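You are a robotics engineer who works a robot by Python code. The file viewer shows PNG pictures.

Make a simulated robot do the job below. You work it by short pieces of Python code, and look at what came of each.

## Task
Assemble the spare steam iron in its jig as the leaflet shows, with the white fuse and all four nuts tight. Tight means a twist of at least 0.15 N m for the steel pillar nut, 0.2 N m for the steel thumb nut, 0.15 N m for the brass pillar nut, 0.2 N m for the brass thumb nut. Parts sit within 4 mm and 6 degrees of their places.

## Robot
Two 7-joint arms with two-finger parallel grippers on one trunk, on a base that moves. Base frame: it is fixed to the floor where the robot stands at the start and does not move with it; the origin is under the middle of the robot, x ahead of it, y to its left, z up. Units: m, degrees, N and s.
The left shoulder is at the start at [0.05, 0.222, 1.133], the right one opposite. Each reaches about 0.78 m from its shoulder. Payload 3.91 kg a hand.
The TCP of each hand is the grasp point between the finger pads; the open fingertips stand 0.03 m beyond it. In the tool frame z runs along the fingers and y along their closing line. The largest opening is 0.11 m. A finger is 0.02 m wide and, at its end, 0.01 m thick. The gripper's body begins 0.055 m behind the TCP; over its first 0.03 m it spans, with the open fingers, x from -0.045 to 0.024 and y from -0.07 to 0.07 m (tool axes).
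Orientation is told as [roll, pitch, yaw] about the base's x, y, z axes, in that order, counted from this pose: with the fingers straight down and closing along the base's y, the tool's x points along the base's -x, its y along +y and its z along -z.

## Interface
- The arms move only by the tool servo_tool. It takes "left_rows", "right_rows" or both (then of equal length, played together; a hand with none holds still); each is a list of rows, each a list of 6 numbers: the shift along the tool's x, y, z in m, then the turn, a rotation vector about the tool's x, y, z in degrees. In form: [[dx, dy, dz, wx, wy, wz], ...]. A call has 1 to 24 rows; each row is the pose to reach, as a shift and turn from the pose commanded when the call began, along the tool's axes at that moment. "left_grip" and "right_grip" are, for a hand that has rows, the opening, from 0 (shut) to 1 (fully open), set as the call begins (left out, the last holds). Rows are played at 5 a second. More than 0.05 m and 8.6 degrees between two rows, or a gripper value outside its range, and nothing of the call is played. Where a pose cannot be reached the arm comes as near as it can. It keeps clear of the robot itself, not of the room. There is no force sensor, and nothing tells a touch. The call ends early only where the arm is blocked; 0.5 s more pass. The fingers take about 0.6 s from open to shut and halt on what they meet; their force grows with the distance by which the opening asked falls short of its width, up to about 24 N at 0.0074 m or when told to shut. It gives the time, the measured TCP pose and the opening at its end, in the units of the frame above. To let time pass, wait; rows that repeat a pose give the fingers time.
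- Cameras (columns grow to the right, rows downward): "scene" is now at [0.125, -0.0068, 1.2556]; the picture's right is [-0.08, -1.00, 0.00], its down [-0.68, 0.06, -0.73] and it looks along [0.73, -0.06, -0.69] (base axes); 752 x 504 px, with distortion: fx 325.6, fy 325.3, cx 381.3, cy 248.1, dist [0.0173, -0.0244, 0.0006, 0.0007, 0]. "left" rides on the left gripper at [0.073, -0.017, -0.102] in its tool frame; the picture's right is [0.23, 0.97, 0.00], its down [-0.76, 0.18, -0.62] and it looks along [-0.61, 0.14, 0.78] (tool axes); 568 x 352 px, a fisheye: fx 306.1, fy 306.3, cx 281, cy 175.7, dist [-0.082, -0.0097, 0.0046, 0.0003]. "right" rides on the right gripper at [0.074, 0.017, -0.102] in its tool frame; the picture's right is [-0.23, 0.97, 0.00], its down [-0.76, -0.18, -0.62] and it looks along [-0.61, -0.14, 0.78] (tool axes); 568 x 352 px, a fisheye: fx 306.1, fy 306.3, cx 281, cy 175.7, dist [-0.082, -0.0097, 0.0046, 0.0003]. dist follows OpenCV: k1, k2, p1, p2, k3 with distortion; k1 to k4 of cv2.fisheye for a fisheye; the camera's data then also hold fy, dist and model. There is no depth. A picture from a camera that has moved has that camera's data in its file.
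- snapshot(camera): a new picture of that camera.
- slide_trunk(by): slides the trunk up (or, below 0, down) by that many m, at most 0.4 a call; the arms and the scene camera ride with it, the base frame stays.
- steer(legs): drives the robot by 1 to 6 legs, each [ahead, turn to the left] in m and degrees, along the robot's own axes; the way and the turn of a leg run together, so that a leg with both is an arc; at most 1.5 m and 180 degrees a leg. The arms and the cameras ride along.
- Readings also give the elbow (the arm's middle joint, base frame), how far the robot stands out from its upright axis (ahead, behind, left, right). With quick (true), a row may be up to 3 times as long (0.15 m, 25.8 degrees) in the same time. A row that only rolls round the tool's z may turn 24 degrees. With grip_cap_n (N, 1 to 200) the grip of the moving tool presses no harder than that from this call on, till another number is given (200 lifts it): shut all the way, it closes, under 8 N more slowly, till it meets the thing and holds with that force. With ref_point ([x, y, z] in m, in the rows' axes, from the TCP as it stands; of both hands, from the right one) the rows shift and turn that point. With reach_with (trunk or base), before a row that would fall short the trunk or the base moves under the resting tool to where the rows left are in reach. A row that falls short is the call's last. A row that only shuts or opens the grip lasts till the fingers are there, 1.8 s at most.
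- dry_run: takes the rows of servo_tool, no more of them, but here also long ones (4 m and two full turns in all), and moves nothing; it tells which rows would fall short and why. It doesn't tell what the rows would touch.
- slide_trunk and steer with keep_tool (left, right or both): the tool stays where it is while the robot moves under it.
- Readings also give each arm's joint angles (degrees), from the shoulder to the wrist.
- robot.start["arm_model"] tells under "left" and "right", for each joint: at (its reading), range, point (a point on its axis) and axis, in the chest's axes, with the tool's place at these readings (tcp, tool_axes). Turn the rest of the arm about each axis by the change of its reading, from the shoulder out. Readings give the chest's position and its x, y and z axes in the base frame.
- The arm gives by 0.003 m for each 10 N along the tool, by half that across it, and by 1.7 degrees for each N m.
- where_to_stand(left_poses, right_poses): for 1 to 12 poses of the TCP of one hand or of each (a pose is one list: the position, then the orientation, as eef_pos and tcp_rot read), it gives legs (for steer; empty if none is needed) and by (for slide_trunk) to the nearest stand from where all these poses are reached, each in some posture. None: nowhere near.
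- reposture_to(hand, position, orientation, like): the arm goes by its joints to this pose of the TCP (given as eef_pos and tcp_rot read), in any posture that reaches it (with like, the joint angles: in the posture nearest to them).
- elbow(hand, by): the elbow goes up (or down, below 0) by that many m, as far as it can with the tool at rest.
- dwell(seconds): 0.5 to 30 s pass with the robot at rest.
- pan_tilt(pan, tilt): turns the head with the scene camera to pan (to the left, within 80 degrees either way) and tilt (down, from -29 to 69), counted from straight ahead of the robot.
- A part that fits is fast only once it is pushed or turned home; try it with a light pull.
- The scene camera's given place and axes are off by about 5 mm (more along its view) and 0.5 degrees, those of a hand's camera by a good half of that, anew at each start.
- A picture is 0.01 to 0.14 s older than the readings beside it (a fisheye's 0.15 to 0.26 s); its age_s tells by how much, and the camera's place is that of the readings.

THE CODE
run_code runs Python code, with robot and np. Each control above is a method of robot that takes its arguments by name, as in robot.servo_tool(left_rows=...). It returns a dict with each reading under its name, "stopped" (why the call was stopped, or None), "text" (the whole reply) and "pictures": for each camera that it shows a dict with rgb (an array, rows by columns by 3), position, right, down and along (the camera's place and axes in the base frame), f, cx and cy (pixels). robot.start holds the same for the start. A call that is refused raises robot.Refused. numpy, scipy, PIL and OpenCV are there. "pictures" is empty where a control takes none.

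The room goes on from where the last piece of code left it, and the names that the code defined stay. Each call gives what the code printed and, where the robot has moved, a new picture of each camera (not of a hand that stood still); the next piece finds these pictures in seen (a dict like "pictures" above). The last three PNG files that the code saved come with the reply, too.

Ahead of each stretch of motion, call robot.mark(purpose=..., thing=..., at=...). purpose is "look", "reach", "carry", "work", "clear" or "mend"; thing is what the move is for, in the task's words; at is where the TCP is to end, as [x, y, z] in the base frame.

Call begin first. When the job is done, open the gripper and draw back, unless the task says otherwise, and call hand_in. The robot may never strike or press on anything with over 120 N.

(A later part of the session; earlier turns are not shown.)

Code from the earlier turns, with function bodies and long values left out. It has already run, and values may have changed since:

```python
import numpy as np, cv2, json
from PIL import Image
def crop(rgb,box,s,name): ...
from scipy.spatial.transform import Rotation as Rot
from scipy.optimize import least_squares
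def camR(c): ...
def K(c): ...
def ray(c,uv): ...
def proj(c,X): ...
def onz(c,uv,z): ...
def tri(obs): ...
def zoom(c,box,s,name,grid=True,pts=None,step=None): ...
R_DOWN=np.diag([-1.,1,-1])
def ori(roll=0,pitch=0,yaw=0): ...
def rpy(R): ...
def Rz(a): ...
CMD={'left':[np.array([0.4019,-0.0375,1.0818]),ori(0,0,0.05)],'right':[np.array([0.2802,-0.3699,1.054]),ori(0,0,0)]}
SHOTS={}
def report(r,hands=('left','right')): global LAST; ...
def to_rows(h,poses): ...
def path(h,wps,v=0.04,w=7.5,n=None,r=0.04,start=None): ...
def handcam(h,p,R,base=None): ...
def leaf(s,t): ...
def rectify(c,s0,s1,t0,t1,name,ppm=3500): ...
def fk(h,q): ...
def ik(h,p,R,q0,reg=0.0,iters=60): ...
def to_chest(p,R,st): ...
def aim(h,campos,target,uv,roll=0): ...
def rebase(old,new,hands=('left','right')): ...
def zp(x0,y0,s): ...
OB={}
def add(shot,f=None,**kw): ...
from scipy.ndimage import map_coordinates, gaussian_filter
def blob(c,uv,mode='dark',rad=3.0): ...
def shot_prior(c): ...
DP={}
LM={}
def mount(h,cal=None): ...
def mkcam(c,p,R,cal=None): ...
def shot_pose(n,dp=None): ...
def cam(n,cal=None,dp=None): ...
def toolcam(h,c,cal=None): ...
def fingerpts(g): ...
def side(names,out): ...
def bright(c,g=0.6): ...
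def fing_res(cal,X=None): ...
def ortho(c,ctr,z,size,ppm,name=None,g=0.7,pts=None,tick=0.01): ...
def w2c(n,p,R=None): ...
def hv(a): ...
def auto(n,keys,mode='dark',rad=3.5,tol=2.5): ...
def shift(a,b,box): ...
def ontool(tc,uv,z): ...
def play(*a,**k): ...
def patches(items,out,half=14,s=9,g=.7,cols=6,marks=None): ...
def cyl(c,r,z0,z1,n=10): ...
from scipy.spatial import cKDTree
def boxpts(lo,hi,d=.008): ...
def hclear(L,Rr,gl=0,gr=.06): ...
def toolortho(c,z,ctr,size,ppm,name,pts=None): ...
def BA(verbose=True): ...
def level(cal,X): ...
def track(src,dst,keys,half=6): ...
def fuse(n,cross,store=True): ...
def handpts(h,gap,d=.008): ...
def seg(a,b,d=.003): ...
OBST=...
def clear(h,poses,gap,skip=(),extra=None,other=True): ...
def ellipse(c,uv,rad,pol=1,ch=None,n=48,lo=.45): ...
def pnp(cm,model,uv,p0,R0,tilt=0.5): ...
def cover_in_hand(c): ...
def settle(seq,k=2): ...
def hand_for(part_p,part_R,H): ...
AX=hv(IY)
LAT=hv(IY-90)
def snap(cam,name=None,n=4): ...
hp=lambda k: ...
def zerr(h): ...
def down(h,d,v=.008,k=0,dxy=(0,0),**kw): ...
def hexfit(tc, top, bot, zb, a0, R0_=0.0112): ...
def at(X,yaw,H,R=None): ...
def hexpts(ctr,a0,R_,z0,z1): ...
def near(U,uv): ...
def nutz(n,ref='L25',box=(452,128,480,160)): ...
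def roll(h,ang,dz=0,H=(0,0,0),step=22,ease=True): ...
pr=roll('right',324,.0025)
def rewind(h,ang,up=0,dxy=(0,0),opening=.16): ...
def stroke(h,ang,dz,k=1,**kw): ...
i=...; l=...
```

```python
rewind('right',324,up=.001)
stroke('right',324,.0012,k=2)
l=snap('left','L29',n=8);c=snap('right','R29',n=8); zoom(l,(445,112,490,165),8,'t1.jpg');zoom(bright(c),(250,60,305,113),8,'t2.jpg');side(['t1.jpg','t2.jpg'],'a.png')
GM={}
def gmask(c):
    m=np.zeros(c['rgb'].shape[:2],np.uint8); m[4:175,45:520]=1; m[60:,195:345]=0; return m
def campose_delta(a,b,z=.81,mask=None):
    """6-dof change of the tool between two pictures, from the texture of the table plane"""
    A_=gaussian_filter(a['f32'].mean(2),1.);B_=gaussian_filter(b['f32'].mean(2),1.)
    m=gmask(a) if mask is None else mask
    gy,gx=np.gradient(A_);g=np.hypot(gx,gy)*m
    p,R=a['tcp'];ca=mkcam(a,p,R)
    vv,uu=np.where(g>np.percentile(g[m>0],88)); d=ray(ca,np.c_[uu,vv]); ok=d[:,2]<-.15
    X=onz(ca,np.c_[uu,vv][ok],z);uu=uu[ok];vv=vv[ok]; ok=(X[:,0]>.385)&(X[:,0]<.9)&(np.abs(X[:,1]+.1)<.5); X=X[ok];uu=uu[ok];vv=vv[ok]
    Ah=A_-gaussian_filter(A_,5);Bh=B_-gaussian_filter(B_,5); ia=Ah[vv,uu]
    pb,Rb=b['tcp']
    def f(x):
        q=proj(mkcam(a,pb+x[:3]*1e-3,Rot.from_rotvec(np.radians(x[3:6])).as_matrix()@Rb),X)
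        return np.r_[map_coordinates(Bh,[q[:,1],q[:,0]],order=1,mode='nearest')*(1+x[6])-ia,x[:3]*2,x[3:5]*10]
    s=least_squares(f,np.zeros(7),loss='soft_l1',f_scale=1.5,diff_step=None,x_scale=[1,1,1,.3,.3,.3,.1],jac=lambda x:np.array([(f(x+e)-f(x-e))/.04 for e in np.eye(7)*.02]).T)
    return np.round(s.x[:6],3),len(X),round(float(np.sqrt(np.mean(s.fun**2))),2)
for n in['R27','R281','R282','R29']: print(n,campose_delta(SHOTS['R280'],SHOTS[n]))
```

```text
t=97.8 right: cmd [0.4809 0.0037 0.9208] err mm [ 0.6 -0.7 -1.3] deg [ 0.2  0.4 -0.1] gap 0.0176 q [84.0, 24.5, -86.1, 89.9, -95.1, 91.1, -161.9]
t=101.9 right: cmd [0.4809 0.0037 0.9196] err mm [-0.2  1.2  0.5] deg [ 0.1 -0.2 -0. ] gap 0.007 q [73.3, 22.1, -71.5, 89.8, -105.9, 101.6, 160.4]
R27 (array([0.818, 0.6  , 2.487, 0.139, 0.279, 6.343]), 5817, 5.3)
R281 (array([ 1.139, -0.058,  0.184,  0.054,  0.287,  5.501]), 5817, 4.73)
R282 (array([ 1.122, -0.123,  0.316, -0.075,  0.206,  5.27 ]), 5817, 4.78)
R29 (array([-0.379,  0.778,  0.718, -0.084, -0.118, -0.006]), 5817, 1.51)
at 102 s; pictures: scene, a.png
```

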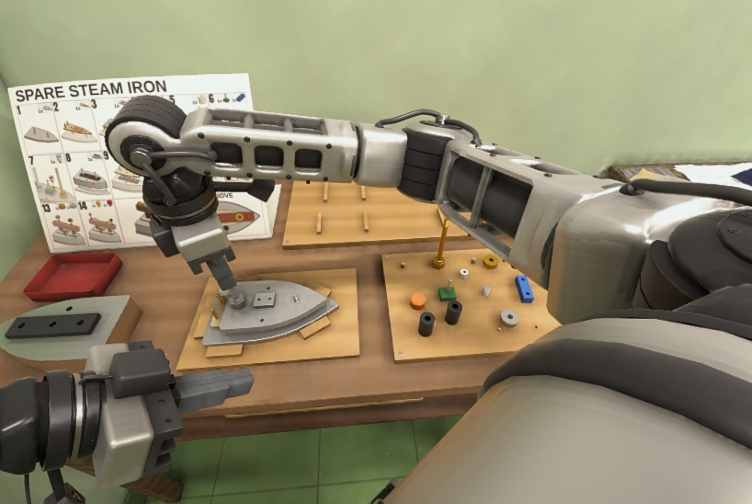

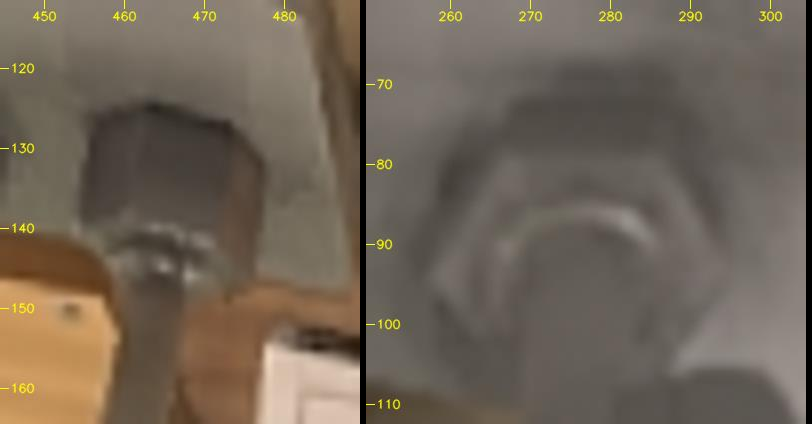

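```python
r=robot.dwell(seconds=.5); report(r,('right',)); a=snap('right','R30',n=8); snap('left','L30',n=8)
p,R=CMD['right']; play(right=[(p,R)]*3,rg=.16); b=snap('right','R31',n=8); l=snap('left','L31',n=8)
print('earlier picture vs settled',campose_delta(a,SHOTS['R29'])); print('gripped vs open',campose_delta(b,a))
ims=[]
for i,n in enumerate(['L281','L282','L30','L31']): zoom(SHOTS[n],(448,114,486,160),10,f't{i}.jpg',step=5)
side([f't{j}.jpg' for j in range(4)],'a.png')
zoom(bright(a),(250,60,305,220),6,'t1.jpg');zoom(bright(b),(250,60,305,220),6,'t2.jpg');zoom(bright(SHOTS['R282']),(250,60,305,220),6,'t0.jpg');side(['t0.jpg','t1.jpg','t2.jpg'],'b.png')
```

```text
t=102.4 right: cmd [0.4809 0.0037 0.9196] err mm [-0.2  1.2  0.5] deg [ 0.1 -0.1 -0.1] gap 0.007 q [73.3, 22.1, -71.4, 89.8, -105.9, 101.6, 160.4]
t=103.4 right: cmd [0.4809 0.0037 0.9196] err mm [0.2 0.2 0.4] deg [ 0.1 -0.1 -0.1] gap 0.0176 q [73.2, 22.3, -71.5, 90.0, -105.9, 101.5, 160.5]
earlier picture vs settled (array([0.173, 0.013, 0.016, 0.038, 0.034, 0.642]), 5824, 1.94)
gripped vs open (array([0.14 , 1.238, 1.243, 0.074, 0.022, 0.054]), 5814, 2.37)
at 103 s; pictures: scene, right, a.png, b.png
```

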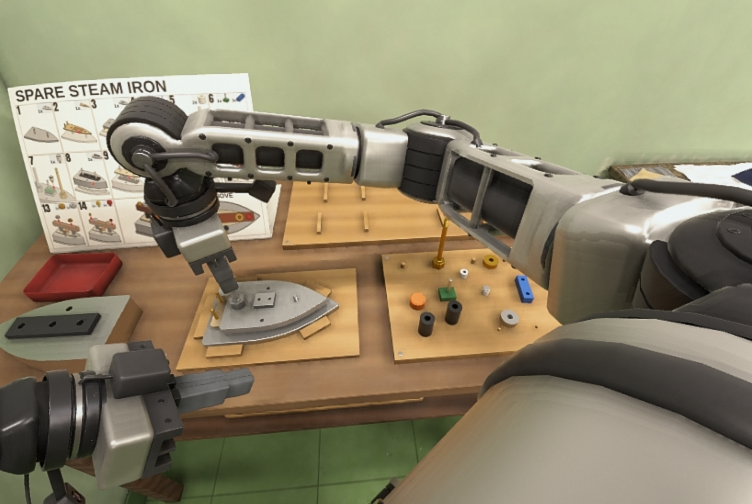

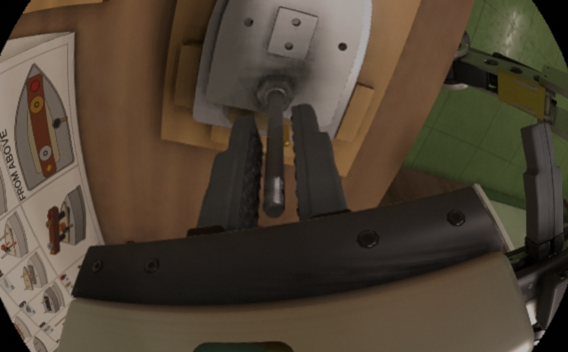

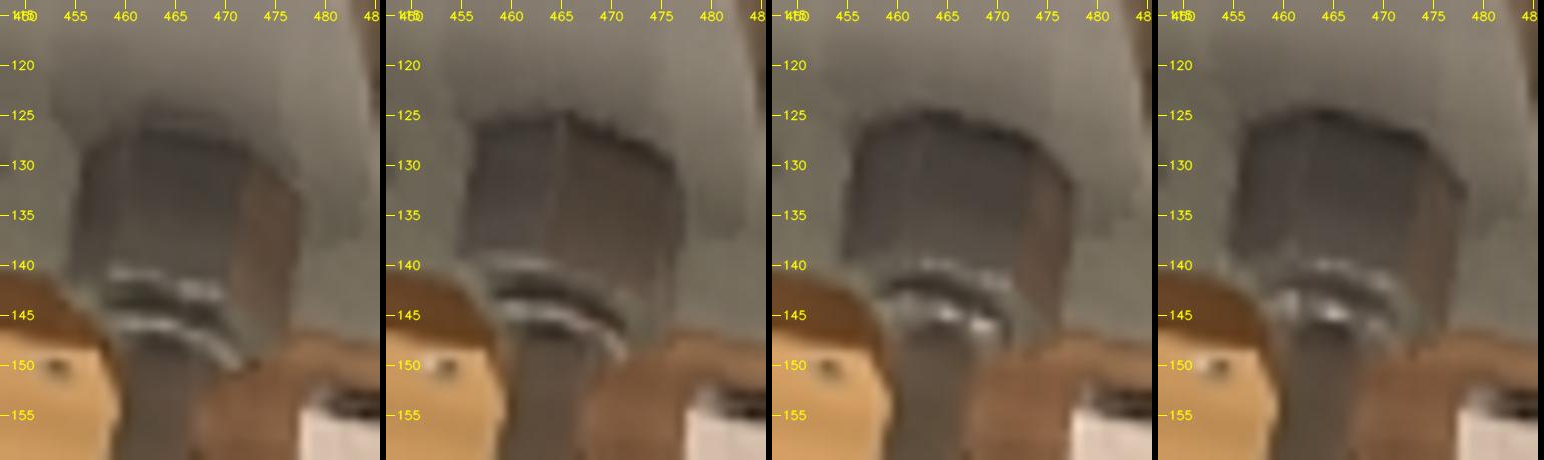

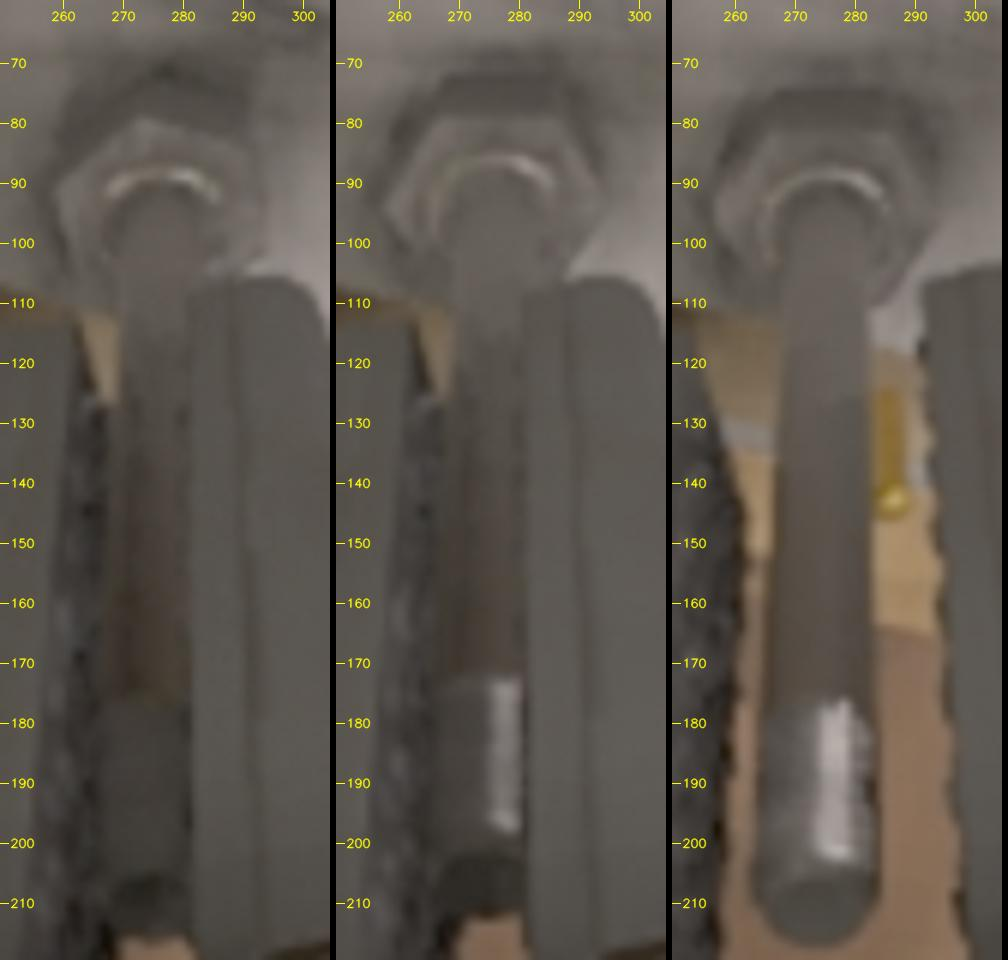

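```python
def stretch(c,box,s,name,pts=None,step=5):
    x0,y0,x1,y1=box; a=c['f32']; sub=a[y0:y1,x0:x1]; lo,hi=np.percentile(sub,[1,99])
    zoom(np.clip((a-lo)/(hi-lo)*255,0,255).astype(np.uint8),box,s,name,pts=pts,step=step)
b=SHOTS['R31'];tc=toolcam('right',b)
hx=hexfit(tc,{-1:(257.3,96.5),0:(266.5,81.3),1:(285.5,81.3),2:(293.5,95.5)},{0:(268,74.3),1:(285.5,74.5)},CMD['right'][0][2]-.8357,-15)
stretch(b,(250,64,302,116),18,'a.png',pts=proj(tc,hexpts(hx[:2]*1e-3,hx[3],hx[2]*1e-3,.0839,.0839-hx[4]*1e-3)))
pe,Re=shot_pose('R31'); HW=hexpts(hx[:2]*1e-3,hx[3],hx[2]*1e-3,.0839,.0839-hx[4]*1e-3)@Re.T+pe
track('L24','L31',['bA','bB','bC','bD','jNR','jNL']);DP['L31']=DP['L24'].copy();print([np.round(OB[('L31',k)]-OB[('L24',k)],2) for s_,k in OB if s_=='L31'])
stretch(SHOTS['L31'],(446,114,488,160),18,'b.png',pts=proj(cam('L31'),HW))
print(HW.mean(0),[round(np.degrees(np.arctan2(*((HW[i]+HW[i+1])/2-HW[:6].mean(0))[1::-1])),1) for i in range(3)])
```

```text
hex x,y,R,ang,h [ -0.86  -0.68  11.16 -16.38  12.98] [ 0.4 -0.7  0.1  0.1 -0.2  0.1  0.7  0.5 -0.6  0.1 -0.5 -0.1]
[array([-0.11,  0.35]), array([-0.26,  0.33]), array([-0.38,  0.23]), array([-0.13,  0.25]), array([-0.26,  0.26])]
[0.4812 0.0049 0.8424] [np.float64(-72.7), np.float64(-132.7), np.float64(167.3)]
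at 103 s; pictures: a.png, b.png
```

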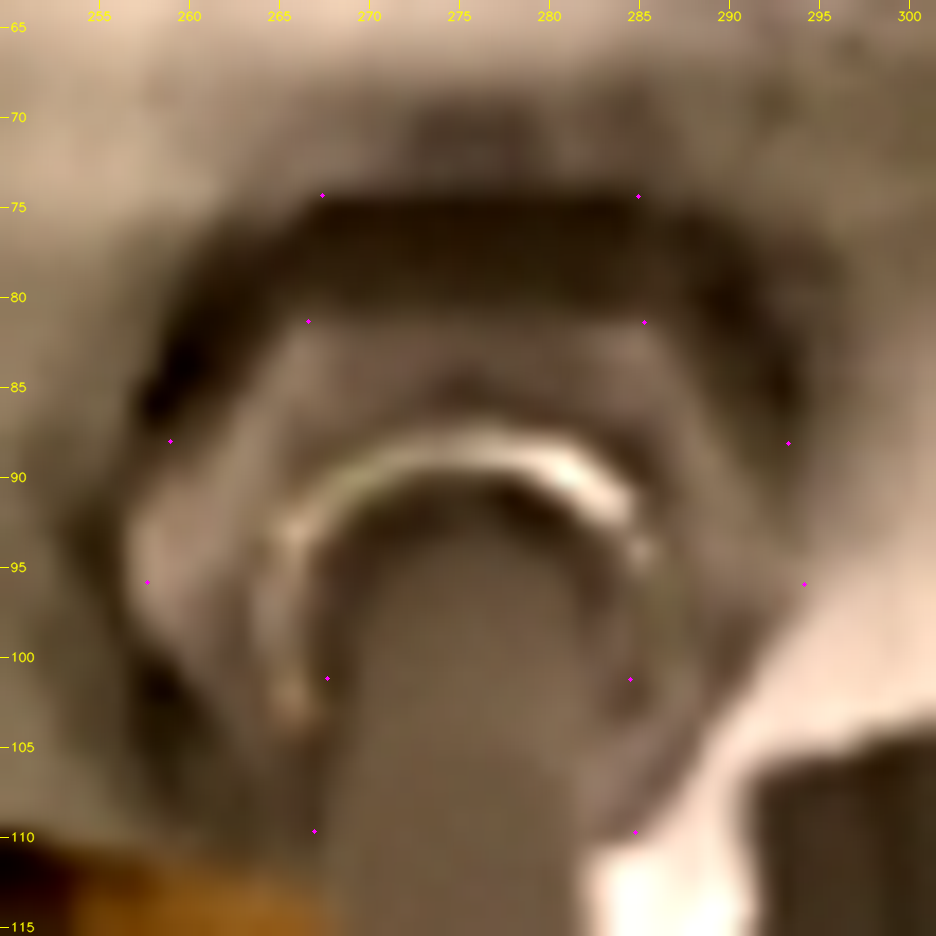

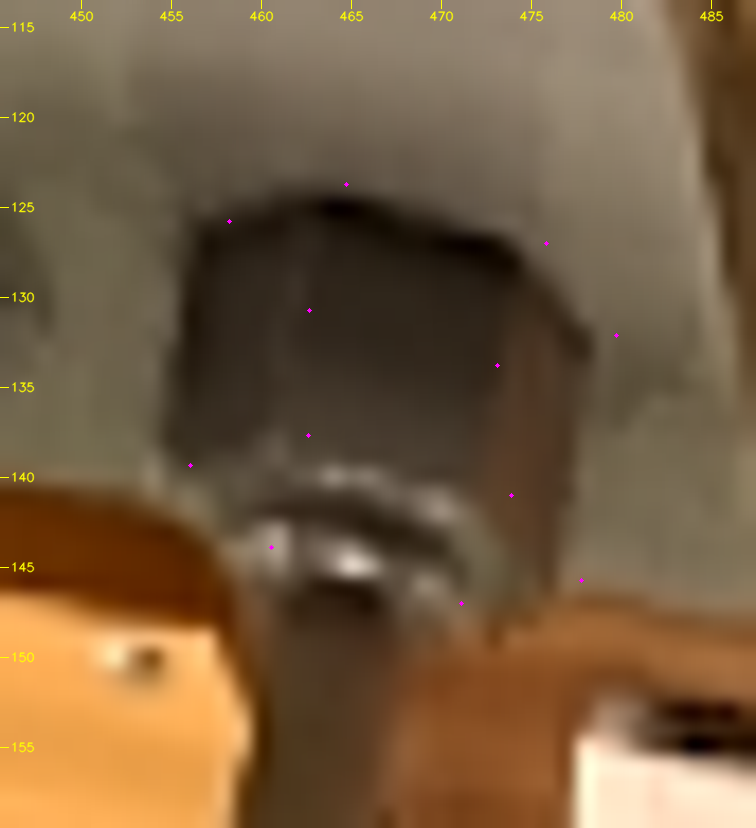

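```python
def marks(n,rads,lo=.7,tol=2.5):
    c=SHOTS[n]
    for k,rad in rads.items():
        cm=cam(n); p=proj(cm,LM[k]); rpx=rad/np.linalg.norm(LM[k]-cm['position'])*306*.97
        q=ellipse(c,p,rpx,lo=lo); print(k,np.round(p,1),np.round(q-p,2))
        if np.linalg.norm(q-p)<tol: OB[(n,k)]=q
CR=dict(cU=.00275,cS=.00275,cT1=.00235,cT2=.00235)
marks('R31',CR)
zoom(bright(b),(0,0,480,220),3.2,'a.png',pts=proj(cam('R31'),[LM[k] for k in['bA','bB','bC','bD','jNL','jFL','lfC','fbNL','pN','pF']]))
def lean(yaw,phi): return Rz(yaw)@Rot.from_euler('y',phi,degrees=True).as_matrix()@R_DOWN   # phi>0: the wrist goes toward the tool's -x
print(lean(-102.7,25)[:,2],lean(-102.7,25)[:,0])
def tip_at(X,R): return (np.array(X)-0.03*R[:,2],R)
```

```text
cU [249.8  21.1] [-1.77  0.71]
cS [343.6  45.3] [-1.43  1.03]
cT1 [290.  45.] [-1.62  0.58]
cT2 [297.3  21.2] [-1.68  0.44]
[ 0.0929  0.4123 -0.9063] [0.1992 0.8841 0.4226]
at 103 s; pictures: a.png
```

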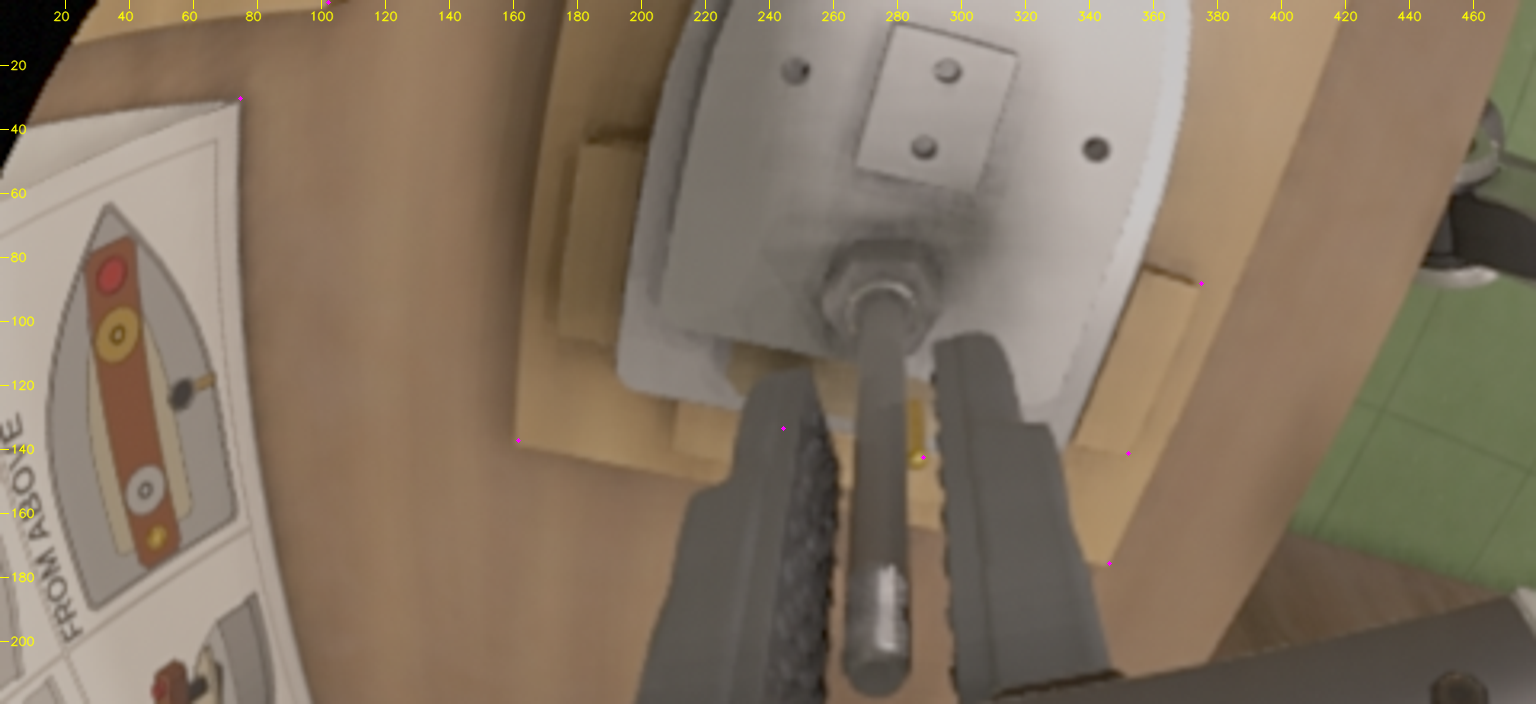

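```python
add('R31',zp(0,0,3.2),bA=(1197,288),jNL=(1104,567),jFL=(514,444),lfC=(239,101),pN=(918,460))
sd=BA(['R31','R24','R17','R18','L31'])
for k in['cU','cS','cT1','cT2','pN','pF','sRt','sFt']: print(k,LM[k],np.round(sd[k],1),(LM[k]-LM['sRt'])@np.array([AX,LAT]).T*1e3)
SR=LM['sRt']*[1,1,0];SF=LM['sFt']*[1,1,0]
OBST['pillarS']=seg(SR+[0,0,.85],SR+[0,0,.9455])
ZC=.8357
def hexpath(S,yaw,phi=25):
    p,R=CMD['right']; y0=rpy(R)[2]; d=(yaw-y0)%360
    tip0=p+.03*R[:,2]; n=int(np.ceil(d/8.2))+2
    t=np.arange(1,n+1)/n; a=1/n; s=np.where(t<a,t*t/(2*a),np.where(t>1-a,1-a-(1-t)**2/(2*a),t-a/2))/(1-a)
    return p,R,y0,d
p,R,y0,d=hexpath(SR,-102.7)
first=[(p,R)]+roll('right',-(d-24),0,step=23,ease=False)
G=tip_at(SR+[0,0,ZC+.0065],lean(-102.7,25)); M=tip_at(SR+[0,0,ZC+.032],lean(-106,23))
pr=settle(first+path('right',[M,G],v=.018,w=7.5,r=.012,start=first[-1]),2)
clear('right',pr,.027); print(min(cKDTree(handpts('right',.027,.003)).query((OBST['pillarS']-q)@Q)[0].min() for q,Q in pr)); r=play(right=pr,dry=True)
```

```text
left [ 2.7  -2.77 -5.91 -0.2  -0.06 -0.46] +- [0.3  0.28 0.3  0.06 0.06 0.06]
right [-2.03  1.54  0.64 -0.31 -0.05 -0.19] +- [0.23 0.2  0.25 0.05 0.07 0.05]
scene [-1.63  0.78 -4.3  -0.14  0.39 -0.34] +- [0.69 0.72 0.61 0.09 0.08 0.07]
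L31 [-0.04  0.33 -0.42  0.03  0.04  0.07] rms 0.11 []
R17 [ 0.43 -0.21  0.34  0.03  0.03  0.05] rms 0.31 []
R18 [ 0.16  0.19  0.96 -0.03  0.07  0.1 ] rms 0.16 []
R24 [-0.11 -0.27  0.12 -0.03  0.02 -0.05] rms 0.33 []
R31 [-0.63 -0.51 -0.15 -0.11  0.01  0.1 ] rms 0.23 []
cU [ 0.5104 -0.0342  0.8359] [0.2 0.2 0.4] [-39.4299  27.6938]
cS [ 0.4507 -0.0375  0.836 ] [0.2 0.2 0.4] [-39.6346 -32.0527]
cT1 [ 0.4831 -0.0279  0.8438] [0.2 0.2 0.3] [-31.7021   0.7524]
cT2 [ 0.4839 -0.0437  0.8437] [0.2 0.2 0.4] [-47.5866   0.7692]
pN [0.4633 0.0354 0.8485] [0.2 0.2 0.3] [ 32.5161 -15.7679]
pF [0.4931 0.0372 0.8486] [0.2 0.2 0.3] [32.7644 14.0936]
sRt [0.4807 0.0038 0.8472] [0.3 0.3 0.3] [0. 0.]
sFt [ 0.4852 -0.0826  0.8471] [0.3 0.3 0.3] [-86.5041   0.0347]
clearance mm,row {'leaflet': (166, 13), 'pillarB': (216, 13), 'pillarS': (12, 8), 'left hand': (28, 6)}
0.011683616365266726
16 rows; every row is in reach
at 103 s; pictures: scene
```

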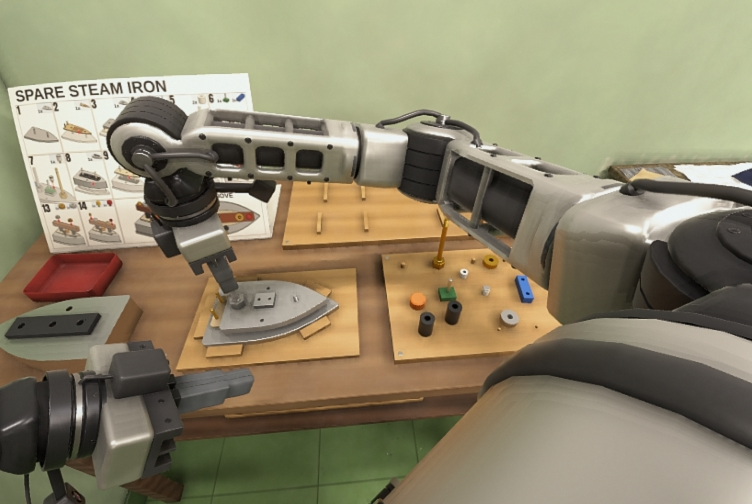

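```python
G=tip_at(SR+[.0003,0,ZC+.0068],lean(-102.7,25))
pr=settle(first+path('right',[M,G],v=.018,w=7.5,r=.012,start=first[-1]),3)
robot.mark(purpose='reach',thing='steel pillar nut',at=G[0].tolist())
play(right=pr,rg=.255)
c=snap('right','R32',n=8);l=snap('left','L32')
zoom(bright(c),(210,70,340,200),7,'t1.jpg',pts=proj(cam('R32'),HW-HW.mean(0)*[1,1,0]+SR));zoom(l,(420,95,520,195),7,'t2.jpg');side(['t1.jpg','t2.jpg'],'a.png')
```

```text
t=107.2 right: cmd [ 0.4782 -0.0086  0.8697] err mm [-1.4  0.6 -0.1] deg [-0.1 -0.1 -0.2] gap 0.0284 q [67.9, 39.1, -81.4, 110.2, -121.1, 69.4, 32.9]
at 107 s; pictures: scene, right, a.png
```

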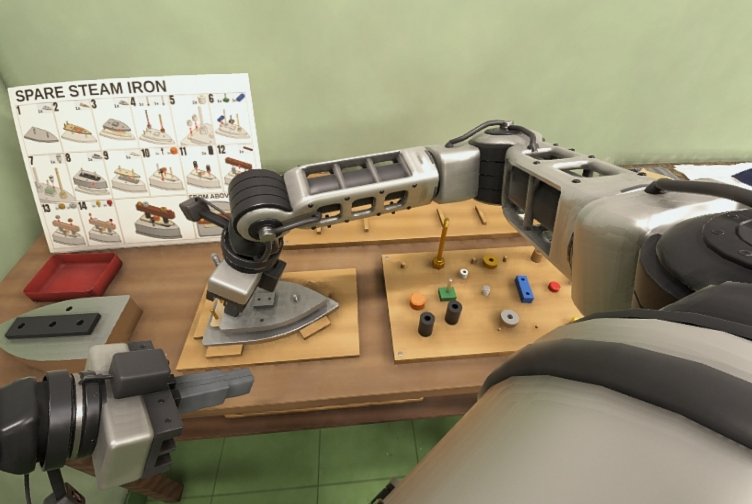

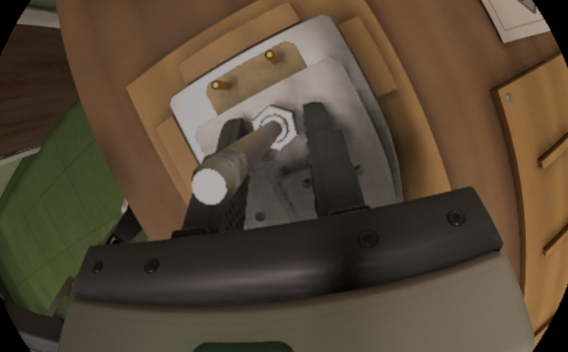

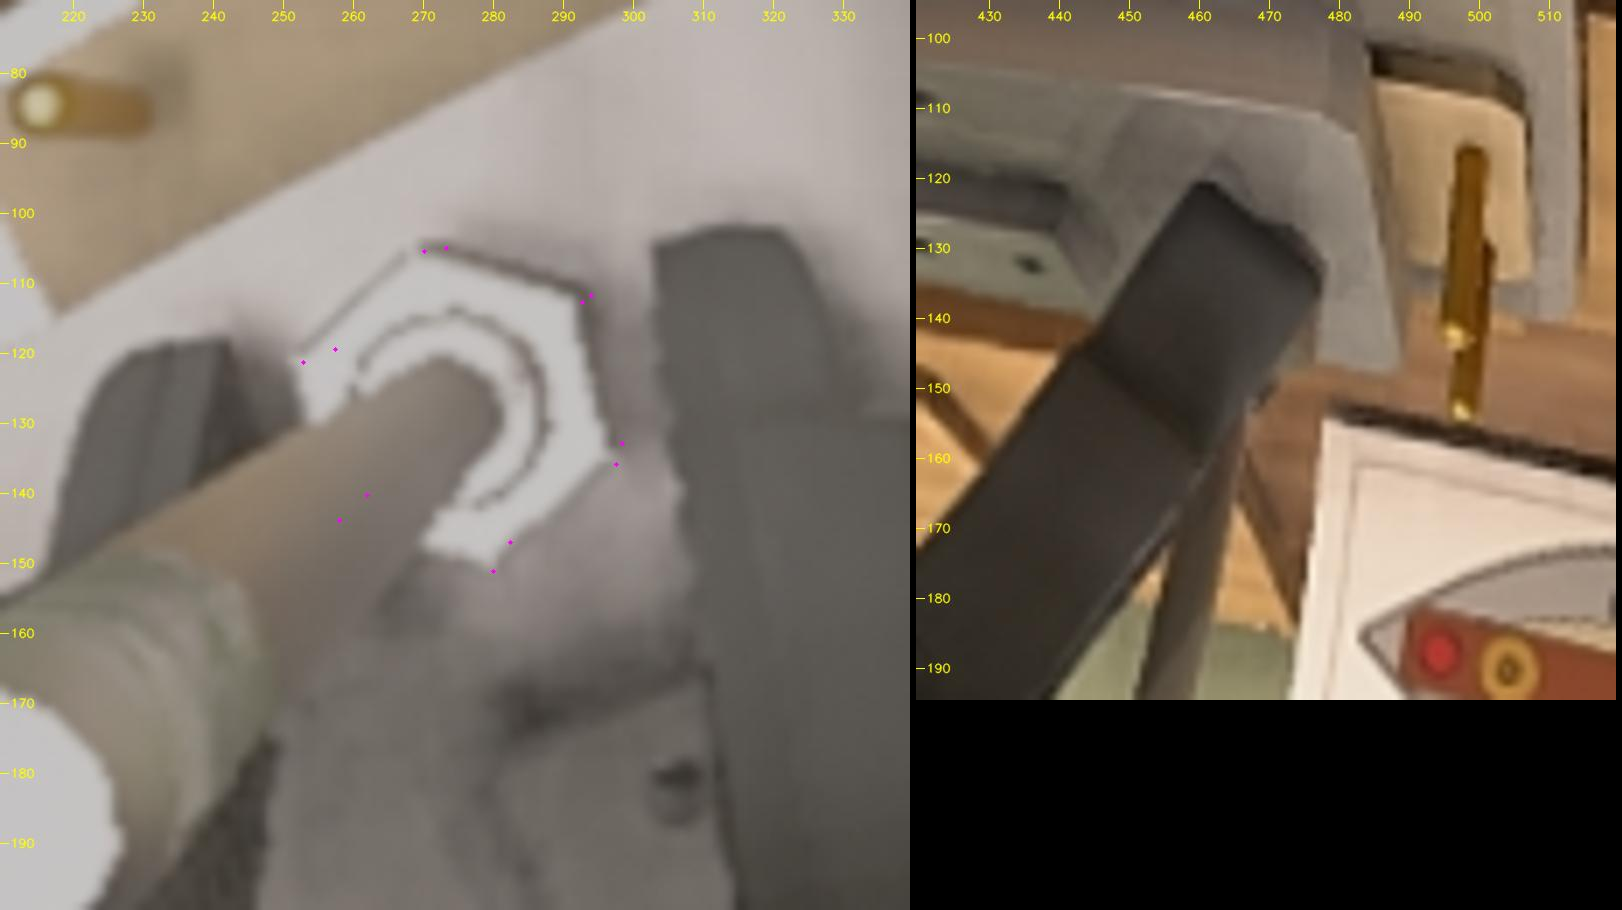

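```python
def zmap(X):
    z=np.full(len(X),.797); d=X-LM['jNR']; u=d@LAT;v=d@AX
    z[(u>-.004)&(u<.175)&(v>-.004)&(v<.263)]=.807
    d=X-LM['fbNL']; z[(d@LAT>-.004)&(d@AX<.004)]=.812
    d=X-LM['nsFL']; z[(d@LAT<.012)&(d@AX<.012)&(d@LAT>-.205)]=.812
    return z
def windup(a,b,mask):
    """pose of b minus its commanded pose, taking a as unloaded: mm (base axes), degrees about base z and about tool z"""
    A_=gaussian_filter(a['f32'].mean(2),.8);B_=gaussian_filter(b['f32'].mean(2),.8)
    gy,gx=np.gradient(A_);g=np.hypot(gx,gy)*mask
    p,R=a['tcp'];ca=mkcam(a,p,R)
    vv,uu=np.where(g>np.percentile(g[mask>0],85)); UV=np.c_[uu,vv]; d=ray(ca,UV); ok=d[:,2]<-.15; UV=UV[ok];d=d[ok]
    X=onz(ca,UV,.805); z=zmap(X); X=ca['position']+d*((z-ca['position'][2])/d[:,2])[:,None]
    e=X-SR; ok=((X-LM['jNR'])@LAT>-.056)&(X[:,0]<.9)&(X[:,1]>-.6)&(X[:,1]<.12)&~((np.abs(e@LAT)<.078)&(e@AX<.078)&(e@AX>-.17))&~((X[:,0]>.675)&(X[:,1]>-.01))
    X=X[ok];UV=UV[ok]
    from scipy.ndimage import spline_filter
    Ah=A_-gaussian_filter(A_,4);Bh=spline_filter(B_-gaussian_filter(B_,4)); ia=Ah[UV[:,1],UV[:,0]]; pb,Rb=b['tcp']
    def f(x):
        q=proj(mkcam(a,pb+x[:3]*1e-3,Rot.from_rotvec(np.radians(x[3:6])).as_matrix()@Rb),X)
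        return map_coordinates(Bh,[q[:,1],q[:,0]],order=3,prefilter=False,mode='nearest')*(1+x[6])-ia
    x0=min(([0,0,0,0,0,w,0] for w in np.arange(-.4,2.1,.4)),key=lambda x:np.abs(f(np.array(x,float))).sum())
    s=least_squares(f,x0,loss='soft_l1',f_scale=.7,jac=lambda x:np.array([(f(x+e)-f(x-e))/.02 for e in np.eye(7)*.01]).T)
    x=s.x; print('shift mm',np.round(x[:3],2),'turn deg',np.round(x[3:6],3),'about tool z %.3f'%(-x[3:6]@Rb[:,2]),'| %.2f N m'%(x[5]/1.7),len(X),'rms %.2f'%np.sqrt(np.mean(s.fun**2))); return x
def polymask(*polys):
    m=np.zeros((352,568),np.uint8); m[4:,:]=1
    cv2.fillPoly(m,[np.array([(0,250),(85,232),(470,172),(568,190),(568,352),(0,352)])],0)
    yy,xx=np.mgrid[:352,:568]; m[np.hypot(xx-281,yy-176)>285]=0
    for p in polys: cv2.fillPoly(m,[np.array(p)],0)
    return m
MH=polymask([(165,240),(175,160),(225,105),(335,88),(385,200)])
robot.mark(purpose='work',thing='steel pillar nut',at=G[0].tolist())
p,R=CMD['right']
play(right=settle([(p,R)]+roll('right',3,0,H=R.T@(SR+[.0003,0,ZC]-p),step=1.5,ease=False),3),rg=0)
c=snap('right','R33',n=8); x=windup(SHOTS['R32'],c,MH)
def hexview(names,out,S,z):
    ims=[ortho(mkcam(SHOTS[n],*SHOTS[n]['tcp']),S,z,(.04,.04),12000) for n in names]; Image.fromarray(np.hstack(ims)).save(out)
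hexview(['R32','R33'],'a.png',SR,ZC+.013)
```

```text
t=109.2 right: cmd [ 0.4776 -0.0085  0.8697] err mm [-1.3  0.8  0.1] deg [-0.1 -0.1  0.1] gap 0.0197 q [67.7, 38.6, -81.3, 110.6, -122.6, 70.5, 36.4]
shift mm [0.03 0.1  0.33] turn deg [0.005 0.008 0.267] about tool z 0.238 | 0.16 N m 4190 rms 3.06
at 109 s; pictures: scene, right, a.png
```

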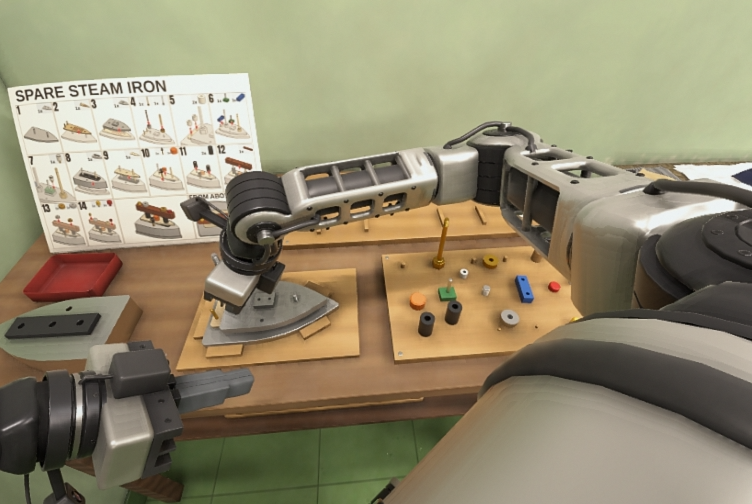

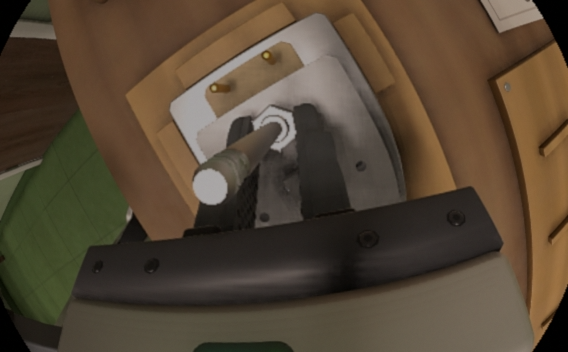

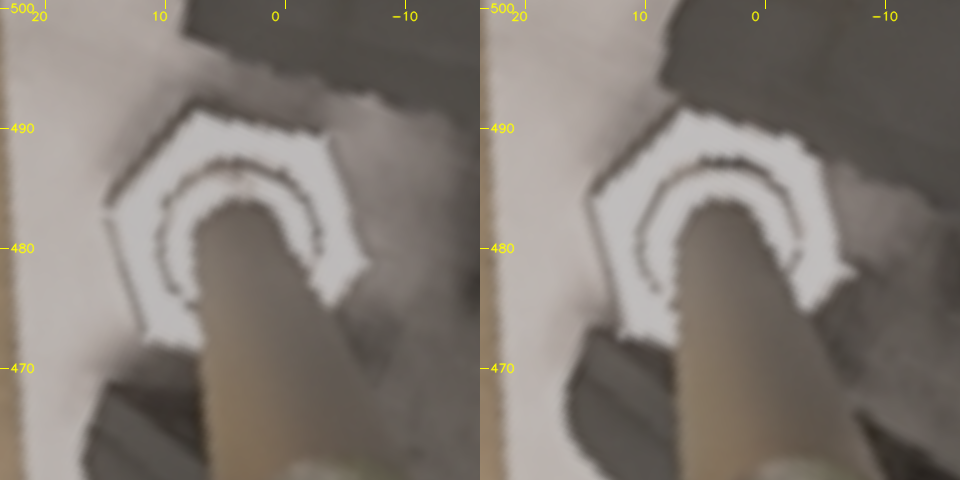

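```python
def twist(S,ang,h='right',k=3):
    p,R=CMD[h]; return play(**{h:settle(roll(h,ang,0,H=R.T@(np.array(S)-p),step=4,ease=False),k)})
twist(SR+[.0003,0,ZC],7)
c=snap('right','R34',n=8); x=windup(SHOTS['R32'],c,MH)
hexview(['R32','R33','R34'],'a.png',SR,ZC+.013)
```

```text
t=110.3 right: cmd [ 0.4761 -0.0079  0.8697] err mm [ 0.7 -0.6 -0.1] deg [-0.  -0.1  0.2] gap 0.0197 q [67.1, 37.4, -81.0, 111.5, -126.0, 73.5, 44.9]
shift mm [0.16 0.23 0.4 ] turn deg [-0.069  0.099  0.595] about tool z 0.512 | 0.35 N m 4190 rms 6.64
at 110 s; pictures: scene, right, a.png
```

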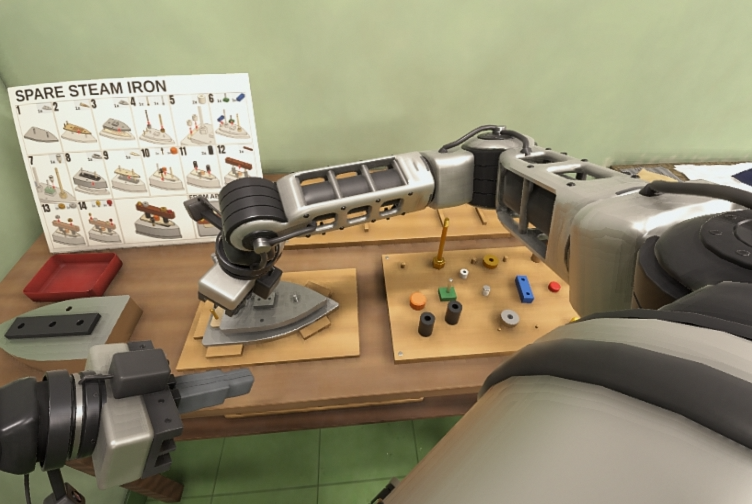

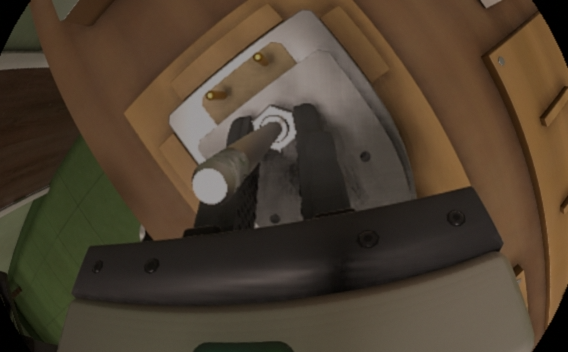

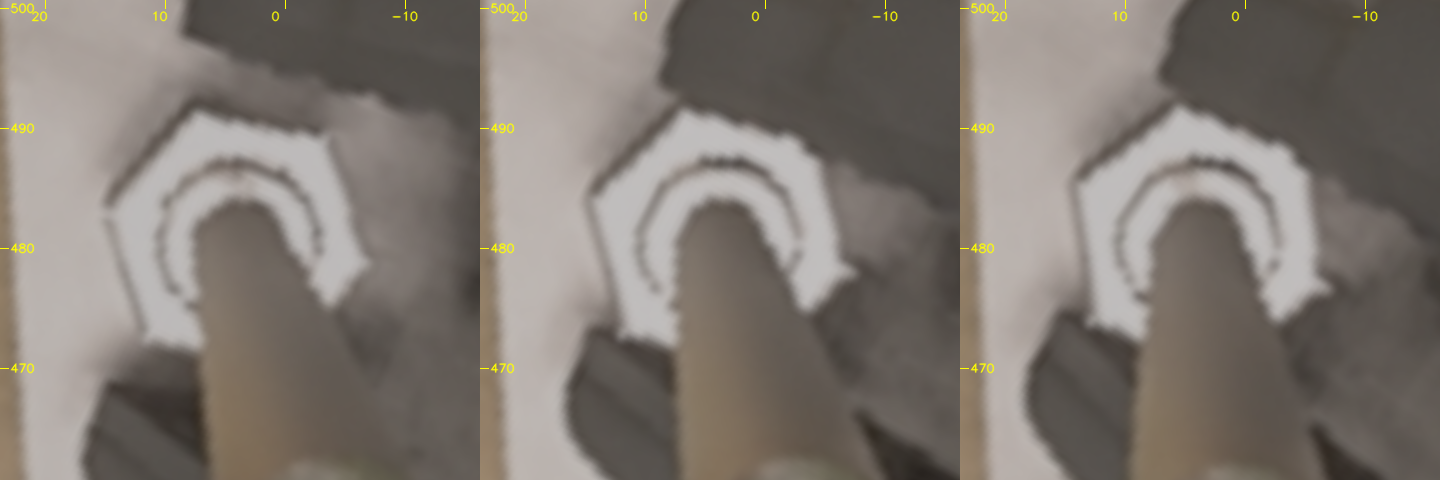

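```python
robot.mark(purpose='clear',thing='steel pillar nut',at=(CMD['right'][0]+[0,-.04,.09]).tolist())
play(right=[tuple(CMD['right'])]*3,rg=.255)
c=snap('right','R35',n=8); x=windup(c,SHOTS['R34'],MH); print('reference drift'); x=windup(SHOTS['R32'],c,MH)
hexview(['R34','R35'],'a.png',SR,ZC+.013)
```

```text
t=111.9 right: cmd [ 0.4761 -0.0079  0.8697] err mm [0.6 0.9 0.3] deg [ 0.1 -0.  -0.2] gap 0.0286 q [67.2, 37.3, -80.9, 111.5, -126.2, 73.9, 45.4]
shift mm [ 0.16 -0.02 -1.92] turn deg [-0.037  0.038  0.577] about tool z 0.514 | 0.34 N m 4281 rms 1.02
reference drift
shift mm [0.02 0.22 2.32] turn deg [-0.028  0.068  0.019] about tool z -0.005 | 0.01 N m 4190 rms 6.75
at 112 s; pictures: scene, right, a.png
```

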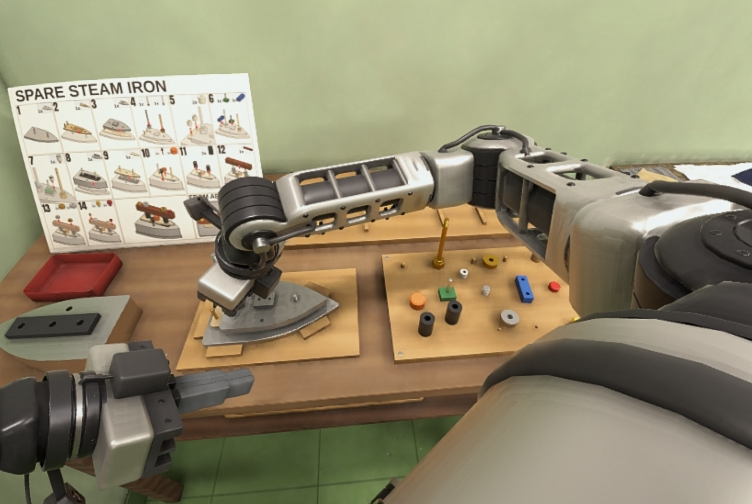

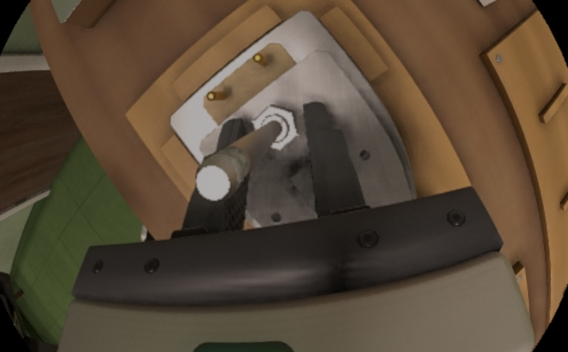

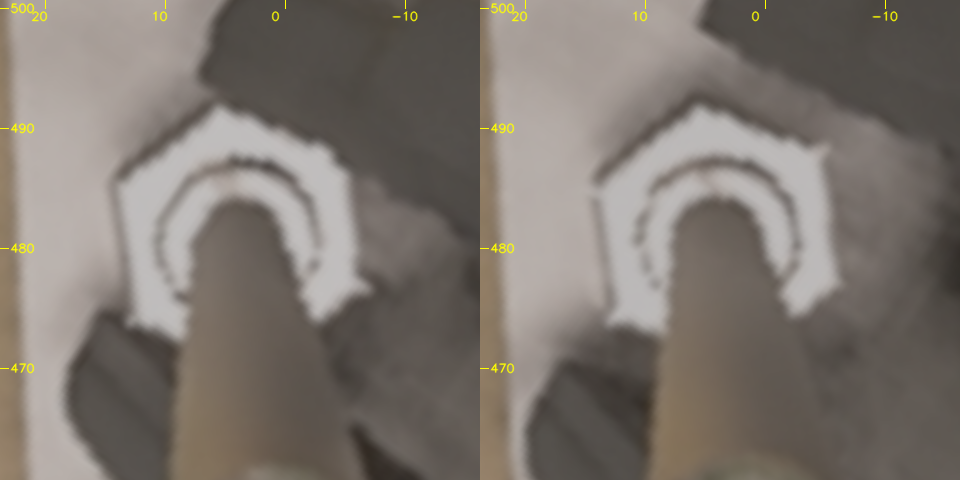

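```python
PB=np.array([.5743,-.323,0]); Rg=ori(0,0,-10)
p,R=CMD['right']
pr=settle(path('right',[(p-.055*R[:,2],R),([.53,-.2,.985],lean(-55,8)),(PB+[0,0,.963],Rg)],w=8.3,r=.03),2)
clear('right',pr,.033); r=play(right=pr,dry=True)
robot.mark(purpose='reach',thing='brass pillar nut',at=(PB+[0,0,.895]).tolist())
play(right=pr,rg=.3)
c=snap('right','R36'); snap('left','L36'); snap('scene','S36')
zoom(bright(c),(0,0,400,220),3.8,'a.png',pts=proj(cam('R36'),np.vstack([cyl(PB,.0033,.84,.9214,12),cyl(PB,.0105,.812,.825,12)])))
```

```text
clearance mm,row {'leaflet': (165, 0), 'pillarB': (14, 14), 'pillarS': (16, 0), 'left hand': (37, 0)}
18 rows; every row is in reach
t=115.6 right: cmd [ 0.5743 -0.323   0.963 ] err mm [-0.3  0.4  0. ] deg [-0.1  0.1  0. ] gap 0.0323 q [75.1, 87.3, -70.7, 118.4, -88.4, 94.3, -101.2]
at 116 s; pictures: scene, right, a.png
```

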